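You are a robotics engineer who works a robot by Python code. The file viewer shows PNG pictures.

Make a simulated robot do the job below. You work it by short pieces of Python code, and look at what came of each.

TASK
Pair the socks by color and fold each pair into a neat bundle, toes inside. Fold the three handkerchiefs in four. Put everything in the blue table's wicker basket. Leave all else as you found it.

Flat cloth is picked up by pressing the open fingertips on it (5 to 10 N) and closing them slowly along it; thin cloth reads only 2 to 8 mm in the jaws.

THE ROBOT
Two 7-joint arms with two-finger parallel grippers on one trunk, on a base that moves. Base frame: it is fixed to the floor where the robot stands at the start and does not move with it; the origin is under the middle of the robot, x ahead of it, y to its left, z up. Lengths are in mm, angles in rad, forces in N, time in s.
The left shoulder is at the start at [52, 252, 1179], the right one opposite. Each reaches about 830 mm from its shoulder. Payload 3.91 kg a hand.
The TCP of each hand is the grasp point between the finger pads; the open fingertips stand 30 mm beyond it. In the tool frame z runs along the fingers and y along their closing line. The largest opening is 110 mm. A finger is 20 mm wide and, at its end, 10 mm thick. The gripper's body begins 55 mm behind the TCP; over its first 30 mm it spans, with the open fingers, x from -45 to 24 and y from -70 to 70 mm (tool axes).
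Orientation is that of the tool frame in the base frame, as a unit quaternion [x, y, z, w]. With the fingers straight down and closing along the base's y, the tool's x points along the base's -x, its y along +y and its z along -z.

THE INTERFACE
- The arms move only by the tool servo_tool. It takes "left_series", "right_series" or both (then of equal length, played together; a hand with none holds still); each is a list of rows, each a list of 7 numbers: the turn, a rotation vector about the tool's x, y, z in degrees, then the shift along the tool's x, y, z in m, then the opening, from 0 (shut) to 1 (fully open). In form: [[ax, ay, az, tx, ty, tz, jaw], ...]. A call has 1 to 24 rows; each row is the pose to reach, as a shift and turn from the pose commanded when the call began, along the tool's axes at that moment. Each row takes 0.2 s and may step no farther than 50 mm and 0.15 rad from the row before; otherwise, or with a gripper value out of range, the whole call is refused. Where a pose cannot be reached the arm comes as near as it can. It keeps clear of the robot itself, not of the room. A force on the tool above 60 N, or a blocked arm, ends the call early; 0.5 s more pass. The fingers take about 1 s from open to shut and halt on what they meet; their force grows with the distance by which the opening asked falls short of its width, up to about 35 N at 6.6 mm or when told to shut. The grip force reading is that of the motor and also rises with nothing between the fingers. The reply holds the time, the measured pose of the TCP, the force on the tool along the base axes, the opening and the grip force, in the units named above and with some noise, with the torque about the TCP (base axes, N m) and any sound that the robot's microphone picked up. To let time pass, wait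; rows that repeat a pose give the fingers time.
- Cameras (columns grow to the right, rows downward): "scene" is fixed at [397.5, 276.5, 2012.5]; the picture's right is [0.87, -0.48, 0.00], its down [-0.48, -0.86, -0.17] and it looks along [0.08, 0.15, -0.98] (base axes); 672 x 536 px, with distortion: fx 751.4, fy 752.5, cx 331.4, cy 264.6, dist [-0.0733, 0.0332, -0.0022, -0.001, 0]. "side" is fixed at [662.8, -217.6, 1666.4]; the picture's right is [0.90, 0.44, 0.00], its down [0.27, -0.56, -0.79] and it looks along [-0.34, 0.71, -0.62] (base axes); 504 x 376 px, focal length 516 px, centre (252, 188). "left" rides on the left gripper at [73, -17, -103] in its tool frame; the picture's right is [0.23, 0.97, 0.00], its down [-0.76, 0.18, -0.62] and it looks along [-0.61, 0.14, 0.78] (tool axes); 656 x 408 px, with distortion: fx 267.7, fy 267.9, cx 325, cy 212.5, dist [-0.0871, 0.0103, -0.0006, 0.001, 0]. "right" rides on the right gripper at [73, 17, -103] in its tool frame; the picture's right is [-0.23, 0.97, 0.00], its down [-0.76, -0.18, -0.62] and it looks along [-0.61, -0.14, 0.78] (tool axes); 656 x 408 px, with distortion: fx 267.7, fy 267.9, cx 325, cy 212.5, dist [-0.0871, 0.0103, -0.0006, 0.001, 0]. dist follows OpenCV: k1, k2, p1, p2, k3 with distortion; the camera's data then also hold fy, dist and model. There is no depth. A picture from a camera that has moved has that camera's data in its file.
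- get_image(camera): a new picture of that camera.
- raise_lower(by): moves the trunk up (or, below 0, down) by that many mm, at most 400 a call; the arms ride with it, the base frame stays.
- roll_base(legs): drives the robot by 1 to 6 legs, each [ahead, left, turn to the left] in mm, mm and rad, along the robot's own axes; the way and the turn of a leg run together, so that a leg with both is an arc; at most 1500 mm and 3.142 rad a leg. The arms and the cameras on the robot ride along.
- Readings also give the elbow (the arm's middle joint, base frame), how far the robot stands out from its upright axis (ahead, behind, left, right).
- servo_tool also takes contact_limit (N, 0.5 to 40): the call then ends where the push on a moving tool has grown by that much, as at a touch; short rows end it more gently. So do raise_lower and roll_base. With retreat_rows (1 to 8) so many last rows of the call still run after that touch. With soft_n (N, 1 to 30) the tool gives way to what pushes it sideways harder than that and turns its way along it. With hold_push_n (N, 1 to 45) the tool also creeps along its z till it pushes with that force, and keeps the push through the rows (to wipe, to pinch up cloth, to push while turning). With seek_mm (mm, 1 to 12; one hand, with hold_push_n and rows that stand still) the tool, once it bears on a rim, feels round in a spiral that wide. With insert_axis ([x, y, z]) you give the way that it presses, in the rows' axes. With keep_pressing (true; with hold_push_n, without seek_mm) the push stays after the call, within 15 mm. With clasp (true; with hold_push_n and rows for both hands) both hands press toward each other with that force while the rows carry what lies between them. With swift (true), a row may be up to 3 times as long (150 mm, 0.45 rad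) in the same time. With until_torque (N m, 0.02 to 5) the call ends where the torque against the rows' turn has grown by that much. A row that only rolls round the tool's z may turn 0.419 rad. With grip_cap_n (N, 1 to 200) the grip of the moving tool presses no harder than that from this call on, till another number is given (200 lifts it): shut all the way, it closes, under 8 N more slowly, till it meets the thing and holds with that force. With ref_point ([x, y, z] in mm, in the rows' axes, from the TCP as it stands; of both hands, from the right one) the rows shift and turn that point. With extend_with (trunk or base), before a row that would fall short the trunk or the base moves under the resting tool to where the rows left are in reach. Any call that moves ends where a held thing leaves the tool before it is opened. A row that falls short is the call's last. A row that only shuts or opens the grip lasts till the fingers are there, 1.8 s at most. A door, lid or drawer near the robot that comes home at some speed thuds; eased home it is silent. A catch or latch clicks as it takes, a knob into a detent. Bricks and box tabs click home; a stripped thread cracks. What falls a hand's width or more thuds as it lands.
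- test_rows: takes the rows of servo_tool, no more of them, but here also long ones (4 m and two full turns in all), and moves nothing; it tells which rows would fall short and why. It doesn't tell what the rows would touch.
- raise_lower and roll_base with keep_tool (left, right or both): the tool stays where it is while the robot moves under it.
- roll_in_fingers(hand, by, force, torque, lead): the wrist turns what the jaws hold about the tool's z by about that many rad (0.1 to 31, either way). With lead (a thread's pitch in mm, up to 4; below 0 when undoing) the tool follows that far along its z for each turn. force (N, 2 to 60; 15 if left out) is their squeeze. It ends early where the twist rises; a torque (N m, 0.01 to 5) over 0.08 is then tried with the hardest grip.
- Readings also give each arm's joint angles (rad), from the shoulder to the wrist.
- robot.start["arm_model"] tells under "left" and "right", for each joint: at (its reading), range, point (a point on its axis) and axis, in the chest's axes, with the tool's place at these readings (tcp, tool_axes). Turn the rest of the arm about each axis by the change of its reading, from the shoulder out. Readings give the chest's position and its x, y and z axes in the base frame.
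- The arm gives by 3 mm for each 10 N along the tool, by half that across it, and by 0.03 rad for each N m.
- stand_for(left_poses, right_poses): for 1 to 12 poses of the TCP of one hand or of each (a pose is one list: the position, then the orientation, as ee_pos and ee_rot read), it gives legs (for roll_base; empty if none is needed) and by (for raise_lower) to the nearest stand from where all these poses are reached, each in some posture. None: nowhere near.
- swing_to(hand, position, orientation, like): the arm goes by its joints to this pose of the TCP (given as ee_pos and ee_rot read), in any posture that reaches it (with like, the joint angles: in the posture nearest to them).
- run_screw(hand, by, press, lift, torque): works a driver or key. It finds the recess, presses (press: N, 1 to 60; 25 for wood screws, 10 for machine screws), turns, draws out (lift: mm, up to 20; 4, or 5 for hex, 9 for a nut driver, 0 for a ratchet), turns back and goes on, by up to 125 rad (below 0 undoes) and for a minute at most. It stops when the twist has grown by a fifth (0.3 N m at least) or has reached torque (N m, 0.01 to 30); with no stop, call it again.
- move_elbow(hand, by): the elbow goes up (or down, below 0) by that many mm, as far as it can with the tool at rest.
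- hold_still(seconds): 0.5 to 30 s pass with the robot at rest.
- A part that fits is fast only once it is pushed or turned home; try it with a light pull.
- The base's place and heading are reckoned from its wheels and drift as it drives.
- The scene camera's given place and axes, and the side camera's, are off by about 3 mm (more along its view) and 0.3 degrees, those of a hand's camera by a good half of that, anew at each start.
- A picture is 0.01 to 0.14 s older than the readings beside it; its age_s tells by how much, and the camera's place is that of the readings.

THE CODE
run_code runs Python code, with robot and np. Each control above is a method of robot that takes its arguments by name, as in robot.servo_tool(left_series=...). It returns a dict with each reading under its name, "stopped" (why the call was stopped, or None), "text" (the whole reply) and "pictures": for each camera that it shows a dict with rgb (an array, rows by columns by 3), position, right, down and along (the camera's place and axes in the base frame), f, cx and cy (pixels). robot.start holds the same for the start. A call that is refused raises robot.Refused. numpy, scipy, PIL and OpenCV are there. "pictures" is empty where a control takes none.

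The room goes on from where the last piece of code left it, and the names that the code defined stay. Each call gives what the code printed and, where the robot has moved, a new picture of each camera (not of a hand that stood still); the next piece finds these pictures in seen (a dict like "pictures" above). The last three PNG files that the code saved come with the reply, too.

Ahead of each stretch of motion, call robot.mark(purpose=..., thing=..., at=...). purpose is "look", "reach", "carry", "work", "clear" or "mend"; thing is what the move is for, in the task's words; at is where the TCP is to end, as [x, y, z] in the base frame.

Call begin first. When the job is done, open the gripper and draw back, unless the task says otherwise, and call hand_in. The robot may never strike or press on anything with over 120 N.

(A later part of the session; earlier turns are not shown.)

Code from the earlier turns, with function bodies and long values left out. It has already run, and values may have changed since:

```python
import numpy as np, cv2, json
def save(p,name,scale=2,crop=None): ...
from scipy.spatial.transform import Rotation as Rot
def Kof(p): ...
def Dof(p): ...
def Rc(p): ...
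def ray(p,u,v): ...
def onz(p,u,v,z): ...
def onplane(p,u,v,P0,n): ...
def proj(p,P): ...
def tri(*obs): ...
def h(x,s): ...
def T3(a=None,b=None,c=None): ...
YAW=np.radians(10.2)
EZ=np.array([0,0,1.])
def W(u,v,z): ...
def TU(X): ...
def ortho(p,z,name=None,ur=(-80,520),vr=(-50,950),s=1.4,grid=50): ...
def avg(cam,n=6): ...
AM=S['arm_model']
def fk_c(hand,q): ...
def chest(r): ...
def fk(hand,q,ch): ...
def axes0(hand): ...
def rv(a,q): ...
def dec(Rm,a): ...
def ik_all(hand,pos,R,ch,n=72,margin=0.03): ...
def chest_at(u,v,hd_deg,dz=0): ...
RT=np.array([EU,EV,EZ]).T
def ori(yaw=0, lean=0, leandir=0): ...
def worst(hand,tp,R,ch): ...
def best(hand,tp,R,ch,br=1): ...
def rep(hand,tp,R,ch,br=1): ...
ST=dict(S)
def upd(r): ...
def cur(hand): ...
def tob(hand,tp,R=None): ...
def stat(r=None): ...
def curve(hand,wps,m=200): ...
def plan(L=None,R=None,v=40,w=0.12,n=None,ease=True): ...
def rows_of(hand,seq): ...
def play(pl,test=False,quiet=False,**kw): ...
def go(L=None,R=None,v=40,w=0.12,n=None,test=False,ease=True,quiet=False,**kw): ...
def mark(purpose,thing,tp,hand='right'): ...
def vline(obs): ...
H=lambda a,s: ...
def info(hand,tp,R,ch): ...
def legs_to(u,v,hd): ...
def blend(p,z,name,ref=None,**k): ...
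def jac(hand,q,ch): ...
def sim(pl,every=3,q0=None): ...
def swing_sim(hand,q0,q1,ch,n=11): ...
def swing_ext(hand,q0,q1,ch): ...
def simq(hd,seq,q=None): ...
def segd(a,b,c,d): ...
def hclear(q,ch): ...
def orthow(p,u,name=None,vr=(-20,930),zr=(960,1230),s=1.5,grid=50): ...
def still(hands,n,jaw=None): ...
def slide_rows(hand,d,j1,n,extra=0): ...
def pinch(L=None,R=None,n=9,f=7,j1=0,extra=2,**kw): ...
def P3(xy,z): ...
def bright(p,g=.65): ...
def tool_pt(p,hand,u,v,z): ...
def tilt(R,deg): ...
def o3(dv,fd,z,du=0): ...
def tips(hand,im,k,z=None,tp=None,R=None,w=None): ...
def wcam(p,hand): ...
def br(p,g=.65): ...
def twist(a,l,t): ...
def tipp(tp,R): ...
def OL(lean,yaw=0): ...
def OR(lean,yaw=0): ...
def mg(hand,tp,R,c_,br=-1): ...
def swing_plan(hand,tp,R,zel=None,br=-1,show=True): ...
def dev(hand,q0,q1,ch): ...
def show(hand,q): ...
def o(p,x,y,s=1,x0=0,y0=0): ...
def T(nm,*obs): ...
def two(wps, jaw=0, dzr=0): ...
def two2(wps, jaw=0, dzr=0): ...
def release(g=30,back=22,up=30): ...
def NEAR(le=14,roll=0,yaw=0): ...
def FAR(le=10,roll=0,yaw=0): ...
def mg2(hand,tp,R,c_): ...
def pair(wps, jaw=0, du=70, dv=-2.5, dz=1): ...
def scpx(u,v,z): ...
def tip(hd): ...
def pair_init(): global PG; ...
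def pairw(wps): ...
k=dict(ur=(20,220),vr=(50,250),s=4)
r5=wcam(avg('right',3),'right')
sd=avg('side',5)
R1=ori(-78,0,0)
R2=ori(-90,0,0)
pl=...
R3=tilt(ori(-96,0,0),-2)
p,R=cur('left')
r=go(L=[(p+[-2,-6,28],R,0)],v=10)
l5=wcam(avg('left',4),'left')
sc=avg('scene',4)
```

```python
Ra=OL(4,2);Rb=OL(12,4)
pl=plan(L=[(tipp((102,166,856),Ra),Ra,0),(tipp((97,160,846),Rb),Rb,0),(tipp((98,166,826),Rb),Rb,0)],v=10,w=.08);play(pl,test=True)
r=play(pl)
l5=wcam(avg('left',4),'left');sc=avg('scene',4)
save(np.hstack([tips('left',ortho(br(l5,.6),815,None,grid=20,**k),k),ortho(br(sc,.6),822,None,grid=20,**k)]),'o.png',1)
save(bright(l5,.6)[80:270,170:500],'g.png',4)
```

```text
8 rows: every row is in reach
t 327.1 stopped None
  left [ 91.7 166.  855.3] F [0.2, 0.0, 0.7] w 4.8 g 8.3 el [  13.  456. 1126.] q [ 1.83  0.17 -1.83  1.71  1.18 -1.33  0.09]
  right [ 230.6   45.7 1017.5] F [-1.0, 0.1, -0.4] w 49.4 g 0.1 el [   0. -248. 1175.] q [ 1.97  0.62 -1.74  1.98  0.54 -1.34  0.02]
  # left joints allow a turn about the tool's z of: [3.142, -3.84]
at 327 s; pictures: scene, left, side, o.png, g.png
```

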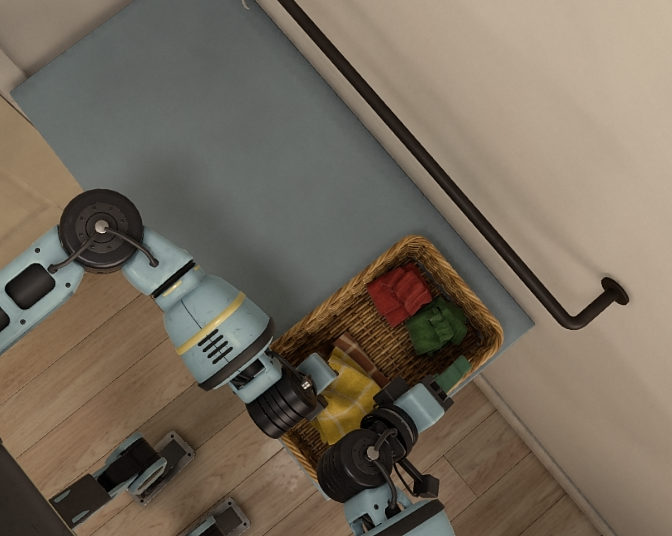

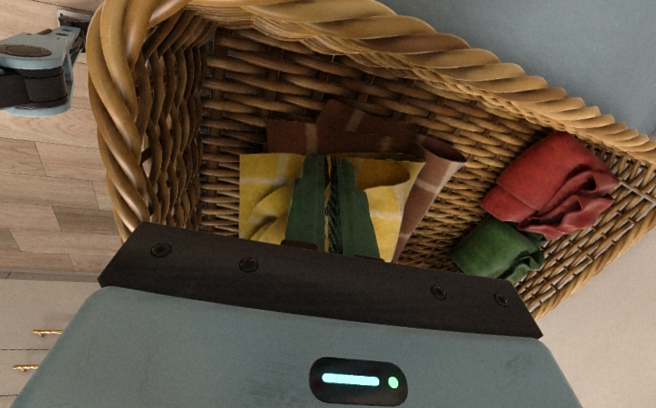

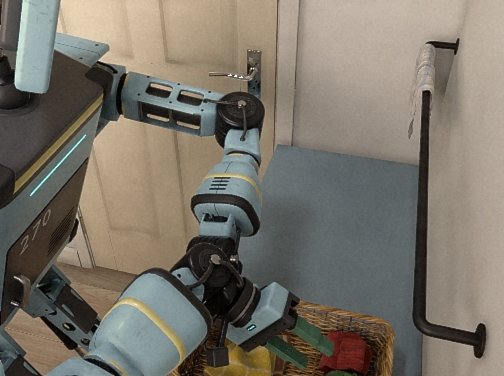

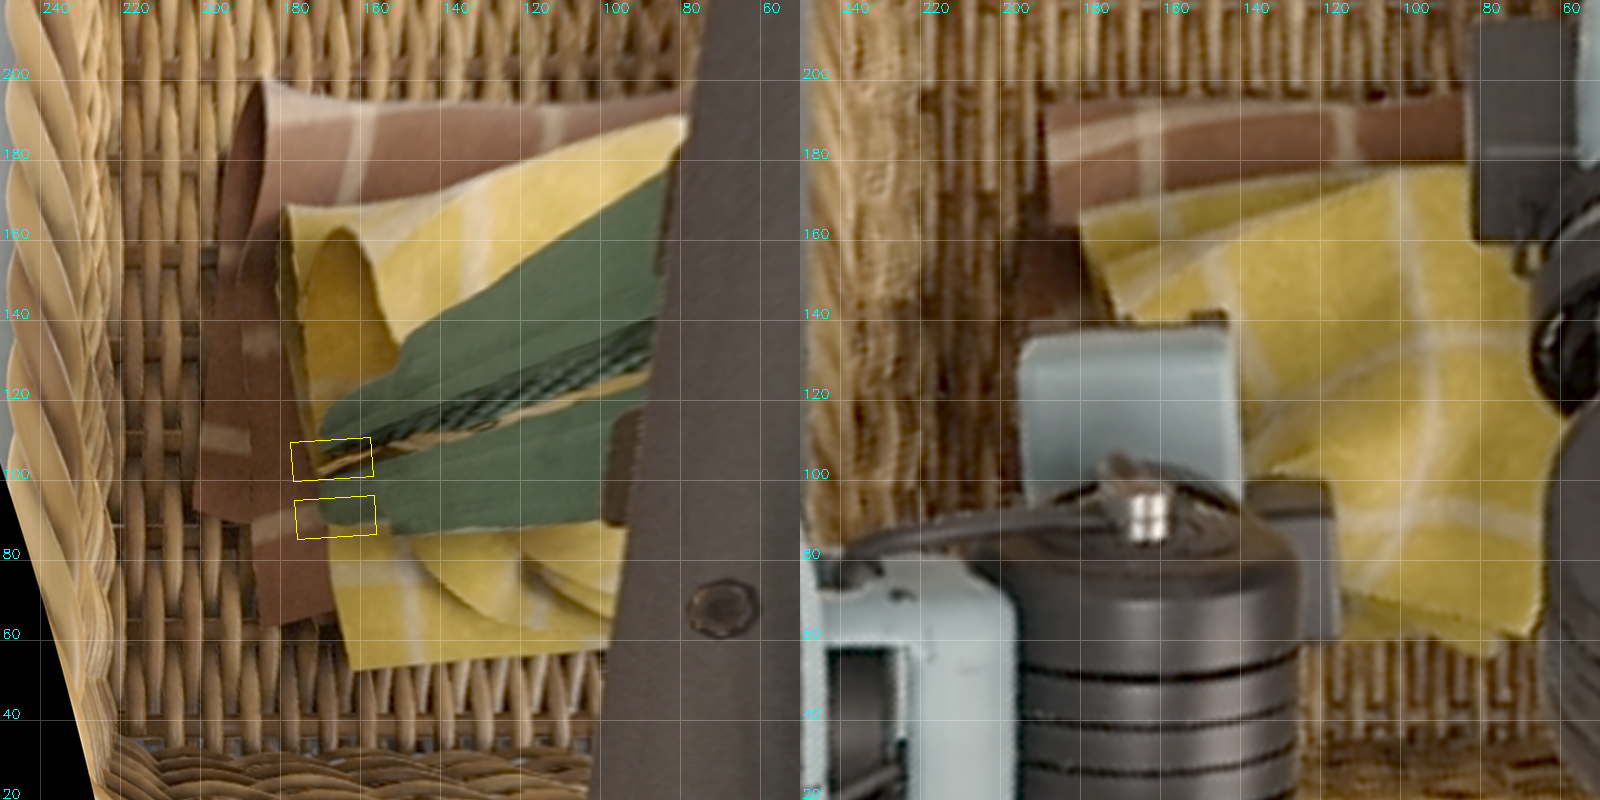

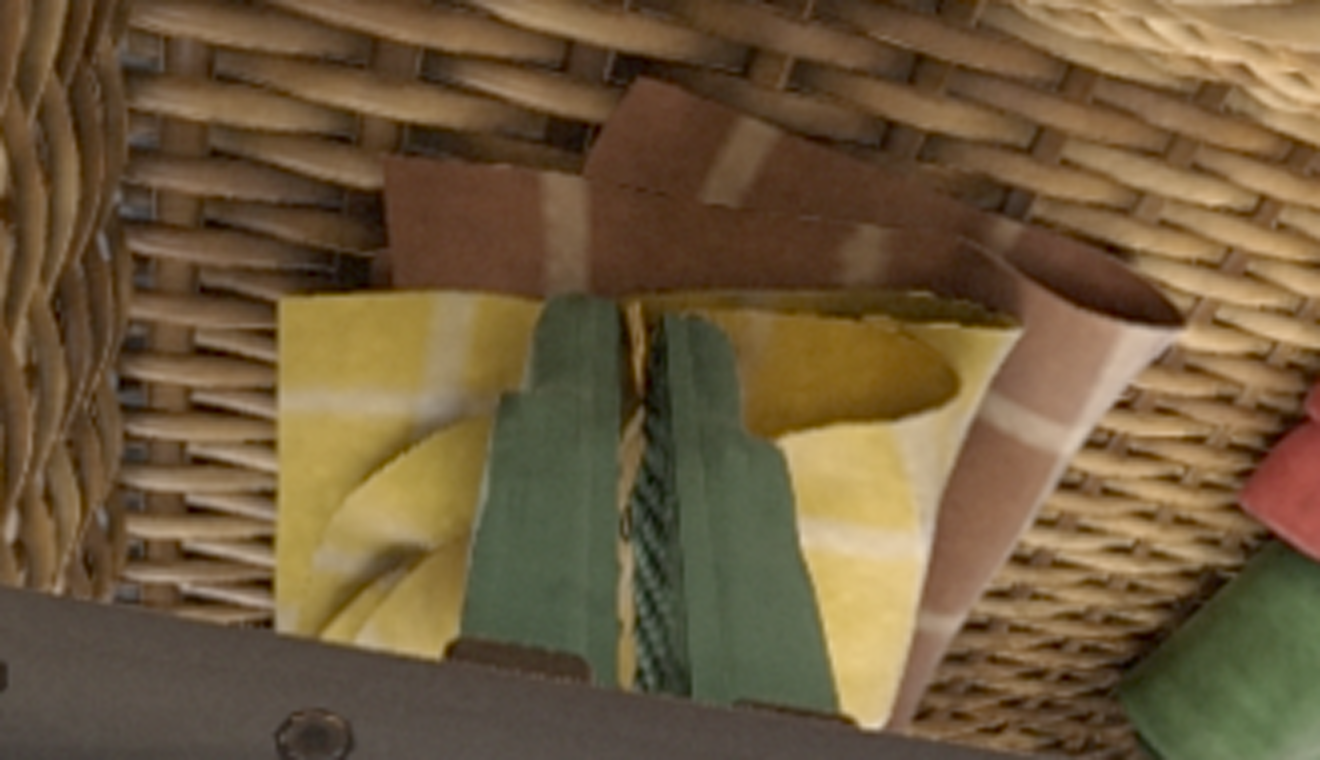

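```python
pl=plan(L=[(tipp((86,166,829),OL(9,4)),OL(9,4),26),(tipp((76,166,838),OL(5,4)),OL(5,4),28),(tipp((72,168,856),OL(3,4)),OL(3,4),28),(tipp((84,180,910),OL(6,0)),OL(6,0),34)],v=10,n=11)
r=play(pl)
l5=wcam(avg('left',4),'left');sc=avg('scene',4)
save(np.hstack([tips('left',ortho(br(l5,.6),817,None,grid=20,**k),k),ortho(br(sc,.6),822,None,grid=20,**k)]),'o.png',1)
save(bright(l5,.6)[40:270,170:500],'g.png',4)
```

```text
t 329.5 stopped None
  left [ 81.  180.4 939.6] F [-0.1, -0.3, -0.4] w 33.8 g 0.1 el [  13.  483. 1169.] q [ 1.94  0.26 -1.7   1.8   1.42 -1.44 -0.05]
  right [ 230.5   45.7 1017.3] F [-0.7, -0.1, 0.0] w 49.4 g 0.0 el [   0. -248. 1176.] q [ 1.96  0.62 -1.74  1.98  0.53 -1.34  0.02]
  # left joints allow a turn about the tool's z of: [2.967, -3.316]
at 330 s; pictures: scene, left, side, o.png, g.png
```

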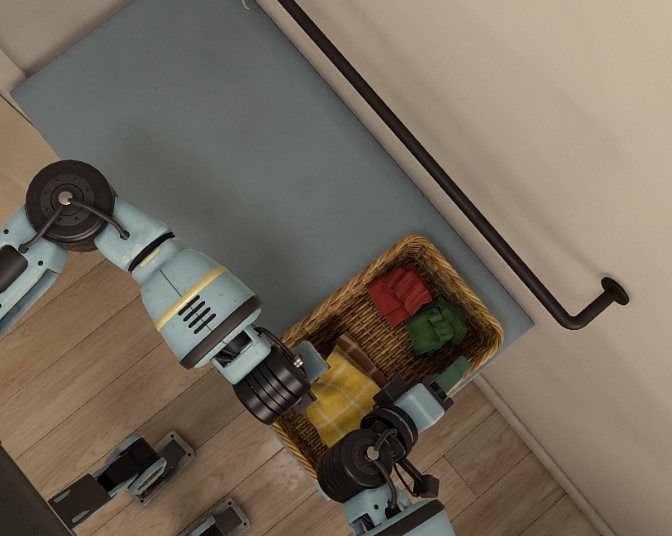

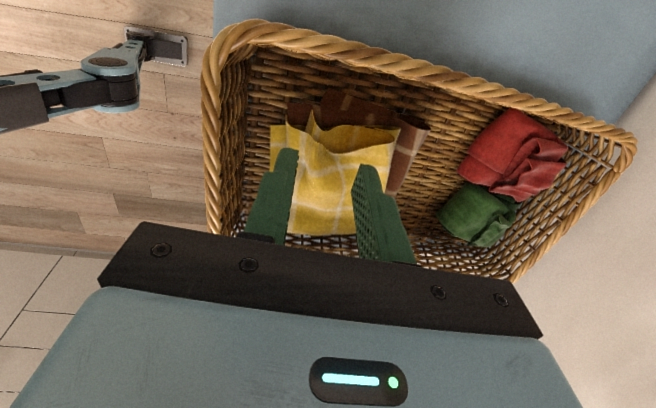

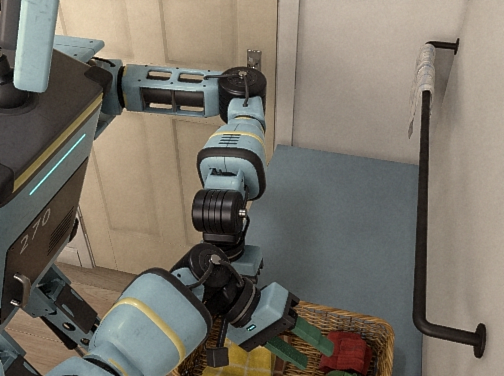

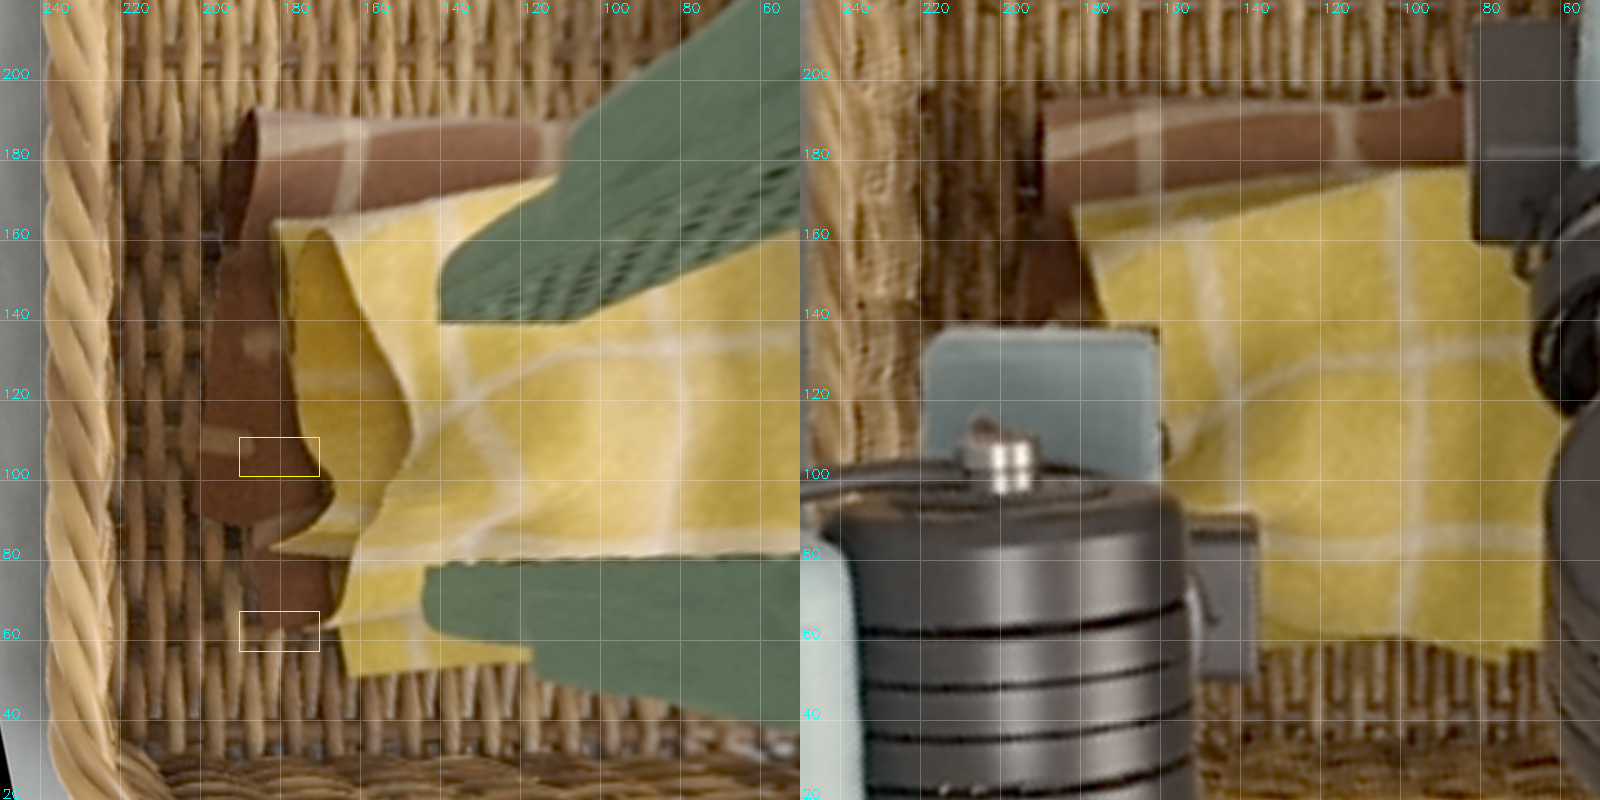

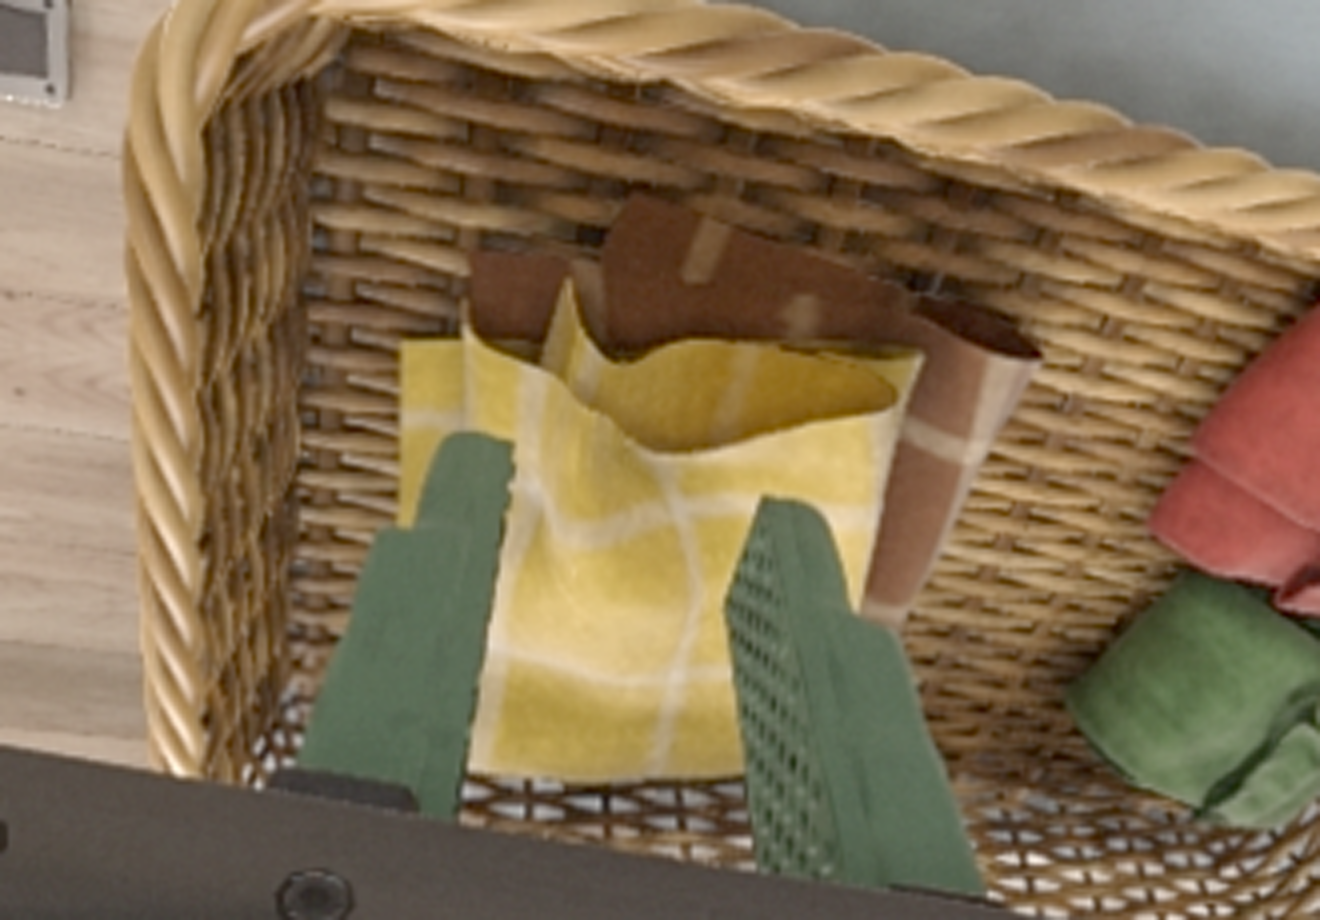

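```python
l6=wcam(avg('left',8),'left');sd=avg('side',8)
save(bright(l6,.55)[85:200,250:420],'g.png',8)
save(br(sd,.6),'sd.png',8,(180,300,330,376))
```

```text
at 330 s; pictures: g.png, sd.png
```

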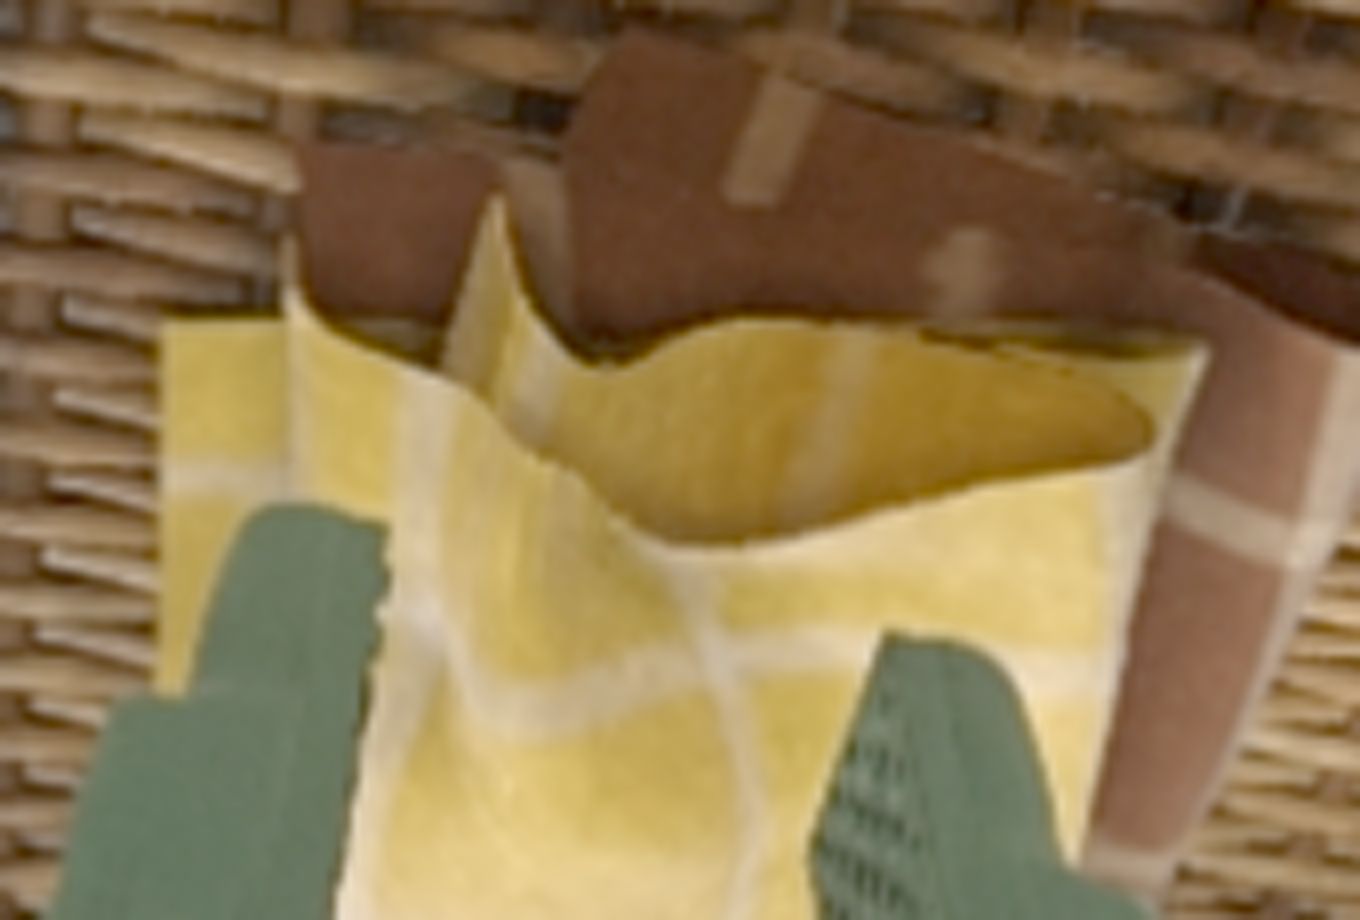

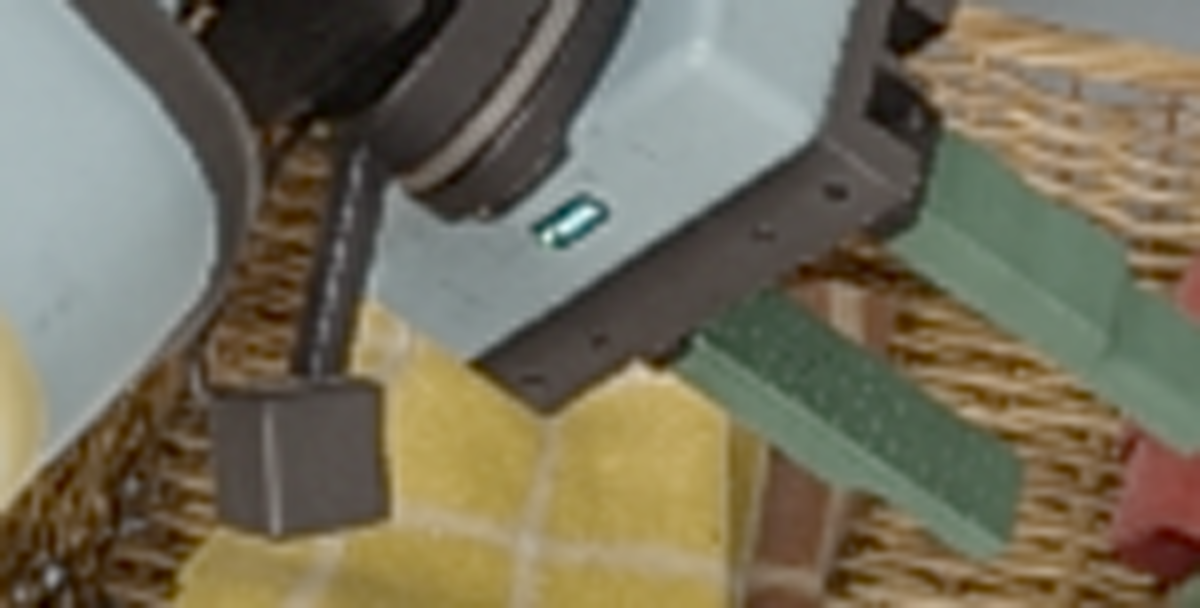

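```python
from scipy.spatial.transform import Slerp
I3=(np.zeros(3),np.eye(3))
def track(hd,q,poses,ch,Wt=np.ones(7),kn=0,pw=5,it=3):
    q=np.array(q,float);rg=np.array(AM[hd]['range']);mid=rg.mean(1);hw=(rg[:,1]-rg[:,0])/2;Q=[];er=0;Wi=np.diag(1/np.array(Wt,float))
    for pt,Rt in poses:
        for k_ in range(it):
            p,Rq,J=jac(hd,q,ch);e=np.r_[(pt-p)/300,Rot.from_matrix(Rt@Rq.T).as_rotvec()]
            Jp=Wi@J.T@np.linalg.inv(J@Wi@J.T+1e-4*np.eye(6));x=(q-mid)/hw
            q=np.clip(q+Jp@e+(np.eye(7)-Jp@J)@(-kn*np.sign(x)*np.abs(x)**pw),rg[:,0],rg[:,1])
        er=max(er,np.linalg.norm(fk(hd,q,ch)[0]-pt));Q.append(q)
    return np.array(Q),er
D=[('left',[1.87,.56,-1.72,1.7,-1.34,-.24,-.35],[1.34,.46,-1.35,1.35,-1.24,-.96,.61]),('right',[1.86,.8,-1.62,1.85,-1.32,-.25,-.16],[1.3,.15,-1.28,1.2,-1.22,-1.21,.31]),
('left',[1.95,.52,-1.93,1.8,.72,-1.04,-.06],[1.8,.57,-2.02,2.09,.52,-1.23,.17]),('left',[2.17,.37,-1.87,2.16,-1.52,1.28,-1.51],[1.96,.59,-1.77,1.72,-1.45,.74,-.4]),
('left',[1.45,.34,-1.33,1.08,-1.35,-.9,.78],[1.97,.7,-1.3,2.39,1.43,-1.75,-.05]),('left',[1.87,.22,-2.15,1.32,-.65,-1.5,.76],[2.46,.71,-1.68,2.42,1.38,-1.49,.12]),
('left',[2.46,.71,-1.68,2.42,1.38,-1.49,.12],[1.97,.55,-1.95,1.77,.75,-1.,-.09]),('left',[1.86,.62,-2.,2.31,.55,-1.38,.22],[1.52,.28,-1.56,1.78,.87,-1.5,1.4])]
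for Wt,kn,pw in[(np.ones(7),0,5),([2,2,2,1,1,1,1],0,5),([4,4,4,1,1,1,1],0,5),([2,2,2,1,1,1,1],.05,9),([3,3,2,2,1,1,1],.03,9)]:
    res=[]
    for hd,a_,b_ in D:
        pa,Ra,_=fk(hd,np.array(a_),I3);pb,Rb,pts=fk(hd,np.array(b_),I3);ss=np.linspace(0,1,13)[1:];rs=Slerp([0,1],Rot.from_matrix([Ra,Rb]))(ss).as_matrix()
        Q,er=track(hd,a_,[(pa+(pb-pa)*s,r_) for s,r_ in zip(ss,rs)],I3,Wt,kn,pw)
        res.append(int(fk(hd,Q[-1],I3)[2][3][2]-pts[3][2]))
    print(Wt,kn,res)
```

```text
[1. 1. 1. 1. 1. 1. 1.] 0 [-5, 4, 0, 2, -73, -12, 3, -16]
[2, 2, 2, 1, 1, 1, 1] 0 [27, 33, 2, 17, -68, -1, 7, 26]
[4, 4, 4, 1, 1, 1, 1] 0 [50, 53, 4, 26, -62, 5, 10, 54]
[2, 2, 2, 1, 1, 1, 1] 0.05 [25, 31, -12, 8, -57, -14, -2, 21]
[3, 3, 2, 2, 1, 1, 1] 0.03 [36, 42, 0, 18, -69, -19, 13, 30]
at 330 s; pictures: none, as the robot has not moved
```

```python
print({k_:v_ for k_,v_ in ST.items() if 'stand' in k_})
def base_now():
    x,y,th=ST['robot x, y, heading'];t=TU(np.array([x,y,0]));return (t[0],t[1],np.degrees(th-YAW))
def xf(tp,R,s_from,s_to):
    # pose that rides with the base from stand s_from to stand s_to
    a_=np.radians(s_to[2]-s_from[2]);Rz=rv(EZ,a_);p=Rz@(np.array(tp,float)-[s_from[0],s_from[1],0])+[s_to[0],s_to[1],0];return p,Rz@R
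def seqp(wps,p0,R0_,step=35,wst=.13):
    out=[];p0=np.array(p0,float)
    for p,R in wps:
        p=np.array(p,float);n=int(max(2,np.ceil(np.linalg.norm(p-p0)/step),np.ceil(Rot.from_matrix(R0_.T@R).magnitude()/wst)));ss=np.linspace(0,1,n+1)[1:]
        out+=[(W(*(p0+(p-p0)*s)),r_) for s,r_ in zip(ss,Slerp([0,1],Rot.from_matrix([R0_,R]))(ss).as_matrix())];p0,R0_=p,R
    return out
def run(hd,q,wps,ch,nm='',every=0):
    p,R,_=fk(hd,np.array(q),ch);Q,er=track(hd,q,seqp(wps,TU(p),R),ch);E=np.array([TU(fk(hd,x,ch)[2][3]) for x in Q])
    print(nm,hd,'err',round(er),'q',Q[-1].round(2),'el',E[-1].round(),'vmax',E[:,1].max().round(),'zmin',E[:,2].min().round(),'hc',round(min(hclear(x,ch) for x in Q)) if hd=='left' else '', 'J6min',Q[:,5].min().round(2),'J4',Q[:,3].min().round(2),Q[:,3].max().round(2))
    return Q[-1]
def pit(R,deg): return RT@rv([0,1,0],np.radians(deg))@RT.T@R   # pitch down about v
B0=base_now();print(np.round(B0,1))
for S3 in [(-320,365,25),(-315,375,22),(-330,400,25)]:
    print('---',S3);c3=chest_at(*S3);c0=chest(ST)
    PL=((228,779,1005),OL(108,22));PR=((232,612,1012),OR(108,8))
    a_=xf(*PL,S3,B0);b_=xf(*PR,S3,B0);print(a_[0].round(),b_[0].round())
    qL=run('left',ST['left_joint angles'],[a_],c0,'pre');qR=run('right',ST['right_joint angles'],[b_],c0,'pre')
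    GL,GR=OL(120,22),OR(120,8)
    qL=run('left',qL,[((338,818,1052),GL)],c3,'grasp');qR=run('right',qR,[((338,626,1060),GR)],c3,'grasp')
    wp=[(300,718,1125,101,25),(200,690,1135,103,45),(110,650,1105,104,60)]
    qL2=run('left',qL,[(tipp((u,v+s,z),pit(OL(120,22-i*3),d)),pit(OL(120,22-i*3),d)) for i,(u,v,z,s,d) in enumerate(wp)],c3,'pull')
    qR2=run('right',qR,[(tipp((u,v-s,z),pit(GR,d)),pit(GR,d)) for u,v,z,s,d in wp],c3,'pull')
```

```text
{'stands out': [630.0, 280.0, 360.0, 490.0]}
[-354.9  157.     2.3]
--- (-320, 365, 25)
[ 310.  328. 1005.] [ 250.  172. 1012.]
pre left err 0 q [ 1.81  0.43 -2.1   1.5  -0.65 -1.38  0.72] el [ -12.  542. 1120.] vmax 557.0 zmin 1120.0 hc 329 J6min -1.41 J4 1.5 2.0
pre right err 0 q [ 1.75  0.   -2.02  1.38 -0.34 -1.88  0.42] el [  27.  -50. 1098.] vmax -50.0 zmin 1098.0 hc  J6min -1.88 J4 1.38 1.97
grasp left err 0 q [ 1.75  0.11 -2.08  0.68 -0.8  -1.12  1.08] el [ -91.  760. 1095.] vmax 837.0 zmin 1095.0 hc 70 J6min -1.33 J4 0.68 1.36
grasp right err 0 q [ 1.78 -0.06 -2.07  0.92 -0.43 -1.59  0.56] el [ 106.  338. 1106.] vmax 338.0 zmin 1103.0 hc  J6min -1.81 J4 0.92 1.3
pull left err 0 q [ 2.61  0.8  -2.2   2.3   0.61 -1.04 -0.1 ] el [-283.  904. 1316.] vmax 904.0 zmin 1130.0 hc 101 J6min -1.11 J4 1.02 2.3
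pull right err 40 q [ 2.03  0.09 -1.5   2.1   0.73 -2.01  0.53] el [ 135.  301. 1204.] vmax 321.0 zmin 1128.0 hc  J6min -2.01 J4 1.14 2.1
--- (-315, 375, 22)
[ 292.  355. 1005.] [ 240.  196. 1012.]
pre left err 0 q [ 1.84  0.49 -2.14  1.59 -0.63 -1.46  0.71] el [ -19.  560. 1128.] vmax 569.0 zmin 1128.0 hc 317 J6min -1.46 J4 1.59 2.04
pre right err 0 q [ 1.75 -0.04 -2.03  1.38 -0.35 -1.86  0.42] el [  25.  -38. 1097.] vmax -38.0 zmin 1097.0 hc  J6min -1.86 J4 1.38 1.97
grasp left err 0 q [ 1.79  0.22 -2.11  0.89 -0.74 -1.23  1.  ] el [ -80.  795. 1109.] vmax 854.0 zmin 1109.0 hc 69 J6min -1.41 J4 0.89 1.46
grasp right err 0 q [ 1.77 -0.11 -2.07  0.9  -0.45 -1.57  0.57] el [ 101.  338. 1105.] vmax 338.0 zmin 1102.0 hc  J6min -1.8 J4 0.9 1.29
pull left err 0 q [ 2.64  0.85 -2.23  2.38  0.61 -1.1  -0.08] el [-268.  919. 1315.] vmax 919.0 zmin 1142.0 hc 103 J6min -1.2 J4 1.16 2.38
pull right err 41 q [ 2.01  0.05 -1.49  2.11  0.7  -2.01  0.5 ] el [ 132.  298. 1199.] vmax 321.0 zmin 1127.0 hc  J6min -2.01 J4 1.13 2.11
--- (-330, 400, 25)
[ 306.  292. 1005.] [ 245.  136. 1012.]
pre left err 0 q [ 1.83  0.34 -2.13  1.49 -0.58 -1.43  0.71] el [  -0.  513. 1124.] vmax 532.0 zmin 1124.0 hc 358 J6min -1.43 J4 1.49 1.97
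pre right err 0 q [ 1.76  0.11 -2.03  1.51 -0.38 -1.9   0.42] el [  30.  -86. 1101.] vmax -86.0 zmin 1101.0 hc  J6min -1.9 J4 1.51 1.98
grasp left err 0 q [ 1.75  0.03 -2.12  0.65 -0.72 -1.15  1.05] el [ -90.  772. 1095.] vmax 850.0 zmin 1095.0 hc 67 J6min -1.38 J4 0.65 1.34
grasp right err 0 q [ 1.8   0.06 -2.06  1.07 -0.47 -1.63  0.56] el [ 117.  338. 1113.] vmax 338.0 zmin 1106.0 hc  J6min -1.84 J4 1.07 1.42
pull left err 0 q [ 2.58  0.68 -2.15  2.3   0.64 -1.11 -0.03] el [-259.  922. 1324.] vmax 922.0 zmin 1133.0 hc 99 J6min -1.15 J4 1.01 2.3
pull right err 38 q [ 2.06  0.19 -1.52  2.22  0.77 -2.01  0.57] el [ 137.  303. 1213.] vmax 323.0 zmin 1132.0 hc  J6min -2.01 J4 1.27 2.22
at 330 s; pictures: none, as the robot has not moved
```

```python
S3=(-318,368,24);S1=(-395,300,6);c3=chest_at(*S3);c1=chest_at(*S1);c0=chest(ST)
PL=((228,779,1005),OL(97,22));PR=((232,612,1012),OR(105,8))
a_=xf(*PL,S3,B0);b_=xf(*PR,S3,B0);print(a_[0].round(),b_[0].round())
for zel in(1000,960,930):
    sw=swing_plan('left',a_[0],a_[1],zel=zel,show=False);qL=np.array(sw['like']);print('--',zel,qL.round(2),TU(fk('left',qL,c0)[2][3]).round(),TU(fk('left',qL,c3)[2][3]).round(),round(hclear(qL,c3)),dev('left',np.array(ST['left_joint angles']),qL,c0))
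    qR=run('right',ST['right_joint angles'],[b_],c0,'pre')
    qL=run('left',qL,[((338,818,1052),GL)],c3,'grasp');qR=run('right',qR,[((338,626,1060),GR)],c3,'grasp')
    l1_=(tipp((305,815,1115),pit(GL,20)),pit(GL,20));r1_=(tipp((322,616,1120),pit(GR,20)),pit(GR,20))
    qL=run('left',qL,[l1_],c3,'pull1');qR=run('right',qR,[r1_],c3,'pull1')
    print('   after drive',xf(*l1_,S3,S1)[0].round(),xf(*r1_,S3,S1)[0].round(),TU(fk('left',qL,c1)[2][3]).round(),[round(hclear(qL,chest_at(*(np.array(S3)+(np.array(S1)-S3)*s)))) for s in(.25,.5,.75,1)])
    wp=[(250,455,1140,102,45),(150,425,1130,103,65),(50,405,1085,104,85),(-22,400,1050,105,100)]
    qL=run('left',qL,[(tipp((u,v+s,z),pit(OL(120,14),d)),pit(OL(120,14),d)) for u,v,z,s,d in wp],c1,'pull2')
    qR=run('right',qR,[(tipp((u,v-s,z),pit(OR(120,4),d)),pit(OR(120,4),d)) for u,v,z,s,d in wp],c1,'pull2')
```

```text
[ 304.  338. 1005.] [ 246.  181. 1012.]
-- 1000 [ 1.25  0.54 -1.18  1.65 -0.73 -0.95  0.06] [-86. 570. 993.] [-218.  849.  992.] 35 (np.float64(74.0), np.float64(-3.0))
pre right err 0 q [ 1.76 -0.   -2.01  1.41 -0.3  -1.86  0.41] el [  28.  -48. 1102.] vmax -48.0 zmin 1102.0 hc  J6min -1.86 J4 1.41 1.97
grasp left err 0 q [ 1.46  0.18 -1.22  0.76 -1.5  -0.87  0.89] el [-114.  768. 1029.] vmax 836.0 zmin 993.0 hc 35 J6min -0.88 J4 0.76 1.49
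grasp right err 0 q [ 1.78 -0.08 -2.07  0.91 -0.43 -1.59  0.57] el [ 104.  338. 1106.] vmax 338.0 zmin 1106.0 hc  J6min -1.8 J4 0.91 1.32
pull1 left err 0 q [ 1.38  0.48 -1.02  1.54 -0.6  -0.75 -0.23] el [-185.  848. 1024.] vmax 848.0 zmin 1011.0 hc 10 J6min -0.75 J4 1.11 1.54
pull1 right err 0 q [ 1.95  0.09 -1.85  1.44 -0.13 -1.7   0.31] el [ 137.  294. 1166.] vmax 319.0 zmin 1131.0 hc  J6min -1.7 J4 1.14 1.44
   after drive [ 306.  532. 1109.] [ 261.  344. 1115.] [-120.  715. 1024.] [37, 68, 103, 140]
pull2 left err 29 q [ 1.89  0.62 -1.23  2.37  1.38 -2.01 -0.14] el [-103.  757. 1170.] vmax 757.0 zmin 1037.0 hc 116 J6min -2.01 J4 1.67 2.37
pull2 right err 0 q [ 1.87  0.32 -1.22  2.27  1.35 -1.96  0.39] el [  13.   10. 1161.] vmax 72.0 zmin 1161.0 hc  J6min -1.96 J4 1.55 2.27
-- 960 [ 1.15  0.5  -1.04  1.65 -0.76 -0.88 -0.03] [-98. 559. 970.] [-226.  834.  969.] 61 (np.float64(85.0), np.float64(-1.0))
pre right err 0 q [ 1.76 -0.   -2.01  1.41 -0.3  -1.86  0.41] el [  28.  -48. 1102.] vmax -48.0 zmin 1102.0 hc  J6min -1.86 J4 1.41 1.97
grasp left err 0 q [ 1.42  0.16 -1.1   0.76 -1.61 -0.82  0.89] el [-117.  762. 1020.] vmax 820.0 zmin 971.0 hc 62 J6min -0.82 J4 0.76 1.49
grasp right err 0 q [ 1.78 -0.08 -2.07  0.91 -0.43 -1.59  0.57] el [ 104.  338. 1106.] vmax 338.0 zmin 1106.0 hc  J6min -1.8 J4 0.91 1.32
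pull1 left err 0 q [ 1.28  0.42 -0.85  1.54 -0.6  -0.69 -0.37] el [-186.  828.  997.] vmax 828.0 zmin 987.0 hc 37 J6min -0.69 J4 1.11 1.54
pull1 right err 0 q [ 1.95  0.09 -1.85  1.44 -0.13 -1.7   0.31] el [ 137.  294. 1166.] vmax 319.0 zmin 1131.0 hc  J6min -1.7 J4 1.14 1.44
   after drive [ 306.  532. 1109.] [ 261.  344. 1115.] [-127.  697.  997.] [61, 91, 124, 160]
pull2 left err 42 q [ 1.89  0.62 -1.22  2.37  1.37 -2.01 -0.14] el [-102.  756. 1169.] vmax 756.0 zmin 1010.0 hc 127 J6min -2.01 J4 1.67 2.37
pull2 right err 0 q [ 1.87  0.32 -1.22  2.27  1.35 -1.96  0.39] el [  13.   10. 1161.] vmax 72.0 zmin 1161.0 hc  J6min -1.96 J4 1.55 2.27
-- 930 [ 0.99  0.38 -0.79  1.65 -0.8  -0.74 -0.22] [-122.  527.  931.] [-236.  795.  930.] 111 (np.float64(114.0), np.float64(0.0))
pre right err 0 q [ 1.76 -0.   -2.01  1.41 -0.3  -1.86  0.41] el [  28.  -48. 1102.] vmax -48.0 zmin 1102.0 hc  J6min -1.86 J4 1.41 1.97
grasp left err 0 q [ 1.35  0.11 -0.87  0.76 -1.84 -0.73  0.91] el [-119.  748. 1004.] vmax 780.0 zmin 933.0 hc 108 J6min -0.73 J4 0.76 1.49
grasp right err 0 q [ 1.78 -0.08 -2.07  0.91 -0.43 -1.59  0.57] el [ 104.  338. 1106.] vmax 338.0 zmin 1106.0 hc  J6min -1.8 J4 0.91 1.32
pull1 left err 0 q [ 1.15  0.28 -0.61  1.54 -0.57 -0.58 -0.64] el [-184.  788.  962.] vmax 788.0 zmin 949.0 hc 85 J6min -0.58 J4 1.11 1.54
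pull1 right err 0 q [ 1.95  0.09 -1.85  1.44 -0.13 -1.7   0.31] el [ 137.  294. 1166.] vmax 319.0 zmin 1131.0 hc  J6min -1.7 J4 1.14 1.44
   after drive [ 306.  532. 1109.] [ 261.  344. 1115.] [-137.  658.  962.] [113, 141, 172, 206]
pull2 left err 78 q [ 1.87  0.62 -1.2   2.37  1.37 -2.01 -0.14] el [-101.  755. 1164.] vmax 755.0 zmin 973.0 hc 154 J6min -2.01 J4 1.67 2.37
pull2 right err 0 q [ 1.87  0.32 -1.22  2.27  1.35 -1.96  0.39] el [  13.   10. 1161.] vmax 72.0 zmin 1161.0 hc  J6min -1.96 J4 1.55 2.27
at 330 s; pictures: none, as the robot has not moved
```

```python
for S3,PL in(((-318,368,24),((235,781,1005),OL(97,22))),((-315,355,26),((235,781,1005),OL(97,22)))):
  c3=chest_at(*S3);a_=xf(*PL,S3,B0);b_=xf(*PR,S3,B0);print('=====',S3,a_[0].round(),b_[0].round())
  for zel in(920,905,895):
    sw=swing_plan('left',a_[0],a_[1],zel=zel,show=False);qL=np.array(sw['like']);print('--',zel,qL.round(2),TU(fk('left',qL,c0)[2][3]).round(),TU(fk('left',qL,c0)[2][5]).round(),TU(fk('left',qL,c3)[2][3]).round(),round(hclear(qL,c3)),dev('left',np.array(ST['left_joint angles']),qL,c0))
    qL=run('left',qL,[((338,818,1052),GL)],c3,'grasp')
    l1_=(tipp((305,812,1110),pit(GL,20)),pit(GL,20))
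    qL=run('left',qL,[l1_],c3,'pull1')
  qR=run('right',ST['right_joint angles'],[b_],c0,'pre');qR=run('right',qR,[((338,626,1060),GR)],c3,'grasp')
```

```text
===== (-318, 368, 24) [ 311.  337. 1005.] [ 246.  181. 1012.]
-- 920 [ 0.94  0.3  -0.67  1.61 -0.81 -0.66 -0.32] [-128.  504.  918.] [123. 335. 982.] [-233.  772.  917.] 133 (np.float64(132.0), np.float64(0.0))
grasp left err 0 q [ 1.32  0.09 -0.77  0.76 -1.96 -0.69  0.93] el [-120.  741.  998.] vmax 755.0 zmin 920.0 hc 116 J6min -0.69 J4 0.76 1.46
pull1 left err 10 q [ 1.12  0.24 -0.55  1.54 -0.57 -0.55 -0.71] el [-183.  774.  952.] vmax 774.0 zmin 932.0 hc 97 J6min -0.55 J4 1.11 1.54
-- 905 [ 0.89  0.23 -0.56  1.61 -0.8  -0.59 -0.44] [-138.  482.  904.] [123. 336. 982.] [-234.  747.  904.] 150 (np.float64(151.0), np.float64(0.0))
grasp left err 0 q [ 1.3   0.06 -0.67  0.76 -2.07 -0.66  0.95] el [-120.  733.  993.] vmax 733.0 zmin 907.0 hc 123 J6min -0.66 J4 0.76 1.46
pull1 left err 395 q [ 1.14 -0.4   0.64  1.89 -2.86  0.69  0.16] el [-116.  610.  967.] vmax 725.0 zmin 954.0 hc 53 J6min -0.35 J4 1.11 2.04
-- 895 [ 0.84  0.15 -0.46  1.61 -0.77 -0.52 -0.57] [-146.  458.  894.] [123. 336. 982.] [-234.  722.  894.] 162 (np.float64(171.0), np.float64(0.0))
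grasp left err 5 q [ 1.3   0.06 -0.68  0.76 -2.06 -0.66  0.95] el [-120.  734.  993.] vmax 734.0 zmin 899.0 hc 123 J6min -0.66 J4 0.76 1.46
pull1 left err 431 q [ 1.1  -0.4   0.56  1.8  -2.86  0.63  0.21] el [-122.  605.  959.] vmax 725.0 zmin 954.0 hc 66 J6min -0.36 J4 1.11 2.12
pre right err 0 q [ 1.76 -0.   -2.01  1.41 -0.3  -1.86  0.41] el [  28.  -48. 1102.] vmax -48.0 zmin 1102.0 hc  J6min -1.86 J4 1.41 1.97
grasp right err 0 q [ 1.78 -0.08 -2.07  0.91 -0.43 -1.59  0.57] el [ 104.  338. 1106.] vmax 338.0 zmin 1106.0 hc  J6min -1.8 J4 0.91 1.32
===== (-315, 355, 26) [ 320.  327. 1005.] [ 249.  173. 1012.]
-- 920 [ 0.96  0.29 -0.68  1.57 -0.8  -0.62 -0.32] [-121.  498.  920.] [131. 332. 982.] [-236.  759.  920.] 140 (np.float64(133.0), np.float64(0.0))
grasp left err 0 q [ 1.37  0.04 -0.79  0.65 -2.02 -0.7   1.03] el [-117.  725. 1011.] vmax 739.0 zmin 922.0 hc 127 J6min -0.7 J4 0.65 1.42
pull1 left err 1 q [ 1.1   0.16 -0.47  1.49 -0.51 -0.47 -0.86] el [-183.  743.  947.] vmax 743.0 zmin 937.0 hc 117 J6min -0.47 J4 1.05 1.49
-- 905 [ 0.91  0.21 -0.57  1.57 -0.78 -0.55 -0.44] [-131.  476.  908.] [131. 332. 982.] [-236.  735.  907.] 154 (np.float64(152.0), np.float64(0.0))
grasp left err 0 q [ 1.36  0.03 -0.74  0.65 -2.08 -0.69  1.04] el [-117.  722. 1008.] vmax 722.0 zmin 910.0 hc 130 J6min -0.69 J4 0.65 1.42
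pull1 left err 69 q [ 1.05 -0.4   0.36  1.57 -2.7   0.49  0.39] el [-136.  589.  951.] vmax 723.0 zmin 946.0 hc 134 J6min -0.38 J4 1.05 1.57
-- 895 [ 0.77 -0.29  0.02  1.57  0.03 -0.27 -1.88] [-165.  324.  895.] [131. 332. 982.] [-206.  582.  894.] 202 (np.float64(288.0), np.float64(0.0))
grasp left err 0 q [ 1.27 -0.16 -0.07  0.66  0.12  0.56 -1.77] el [-109.  673.  994.] vmax 673.0 zmin 905.0 hc 171 J6min -0.1 J4 0.66 1.42
pull1 left err 0 q [ 1.01 -0.23 -0.    1.49  0.05 -0.36 -1.93] el [-154.  631.  933.] vmax 658.0 zmin 933.0 hc 177 J6min -0.36 J4 1.05 1.49
pre right err 0 q [ 1.76 -0.   -2.01  1.4  -0.28 -1.88  0.41] el [  28.  -49. 1102.] vmax -49.0 zmin 1102.0 hc  J6min -1.88 J4 1.4 1.97
grasp right err 0 q [ 1.78 -0.07 -2.08  0.91 -0.41 -1.61  0.56] el [ 110.  337. 1107.] vmax 337.0 zmin 1106.0 hc  J6min -1.82 J4 0.91 1.31
at 330 s; pictures: none, as the robot has not moved
```

```python
Rv=RT@rv([1,0,0],np.radians(-30))@RT.T@OL(8,0)
print((RT.T@Rv).round(2))
pl=plan(L=[(tipp((90,178,892),Rv),Rv,40)],v=30,w=.13);play(pl,test=True);sim(pl,3)
mark('look','yellow handkerchief',pl['left'][-1][0],'left')
r=play(pl)
l6=wcam(avg('left',8),'left');sc=avg('scene',4)
save(bright(l6,.55)[100:280,210:480],'g.png',5.5)
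```

```text
[[-0.    0.99  0.14]
 [ 0.87  0.07 -0.5 ]
 [-0.5   0.12 -0.86]]
6 rows: every row is in reach
left 0 [ 82. 182. 937.] err 0.0 el [   9.  496. 1162.] wr [  61.  194. 1126.] [ 1.91  0.3  -1.68  1.83  1.39 -1.39 -0.05]
left 3 [ 85. 190. 923.] err 0.0 el [ -20.  559. 1118.] wr [  60.  262. 1097.] [ 1.76  0.5  -1.59  1.94  1.29 -1.12 -0.12]
left 5 [ 86. 193. 918.] err 0.0 el [ -37.  580. 1096.] wr [  59.  287. 1081.] [ 1.67  0.57 -1.54  1.96  1.27 -1.01 -0.18]
t 331.0 stopped None
  left [ 86.9 192.5 918.1] F [0.1, -0.1, 0.1] w 39.8 g 0.0 el [ -32.  579. 1111.] q [ 1.73  0.57 -1.61  1.96  1.29 -0.96 -0.16]
  right [ 230.5   45.9 1017.2] F [-1.1, -0.1, -0.1] w 49.4 g 0.1 el [  -0. -248. 1175.] q [ 1.96  0.62 -1.74  1.98  0.53 -1.34  0.02]
  # left joints allow a turn about the tool's z of: [2.967, -4.014]
at 331 s; pictures: scene, left, side, g.png
```

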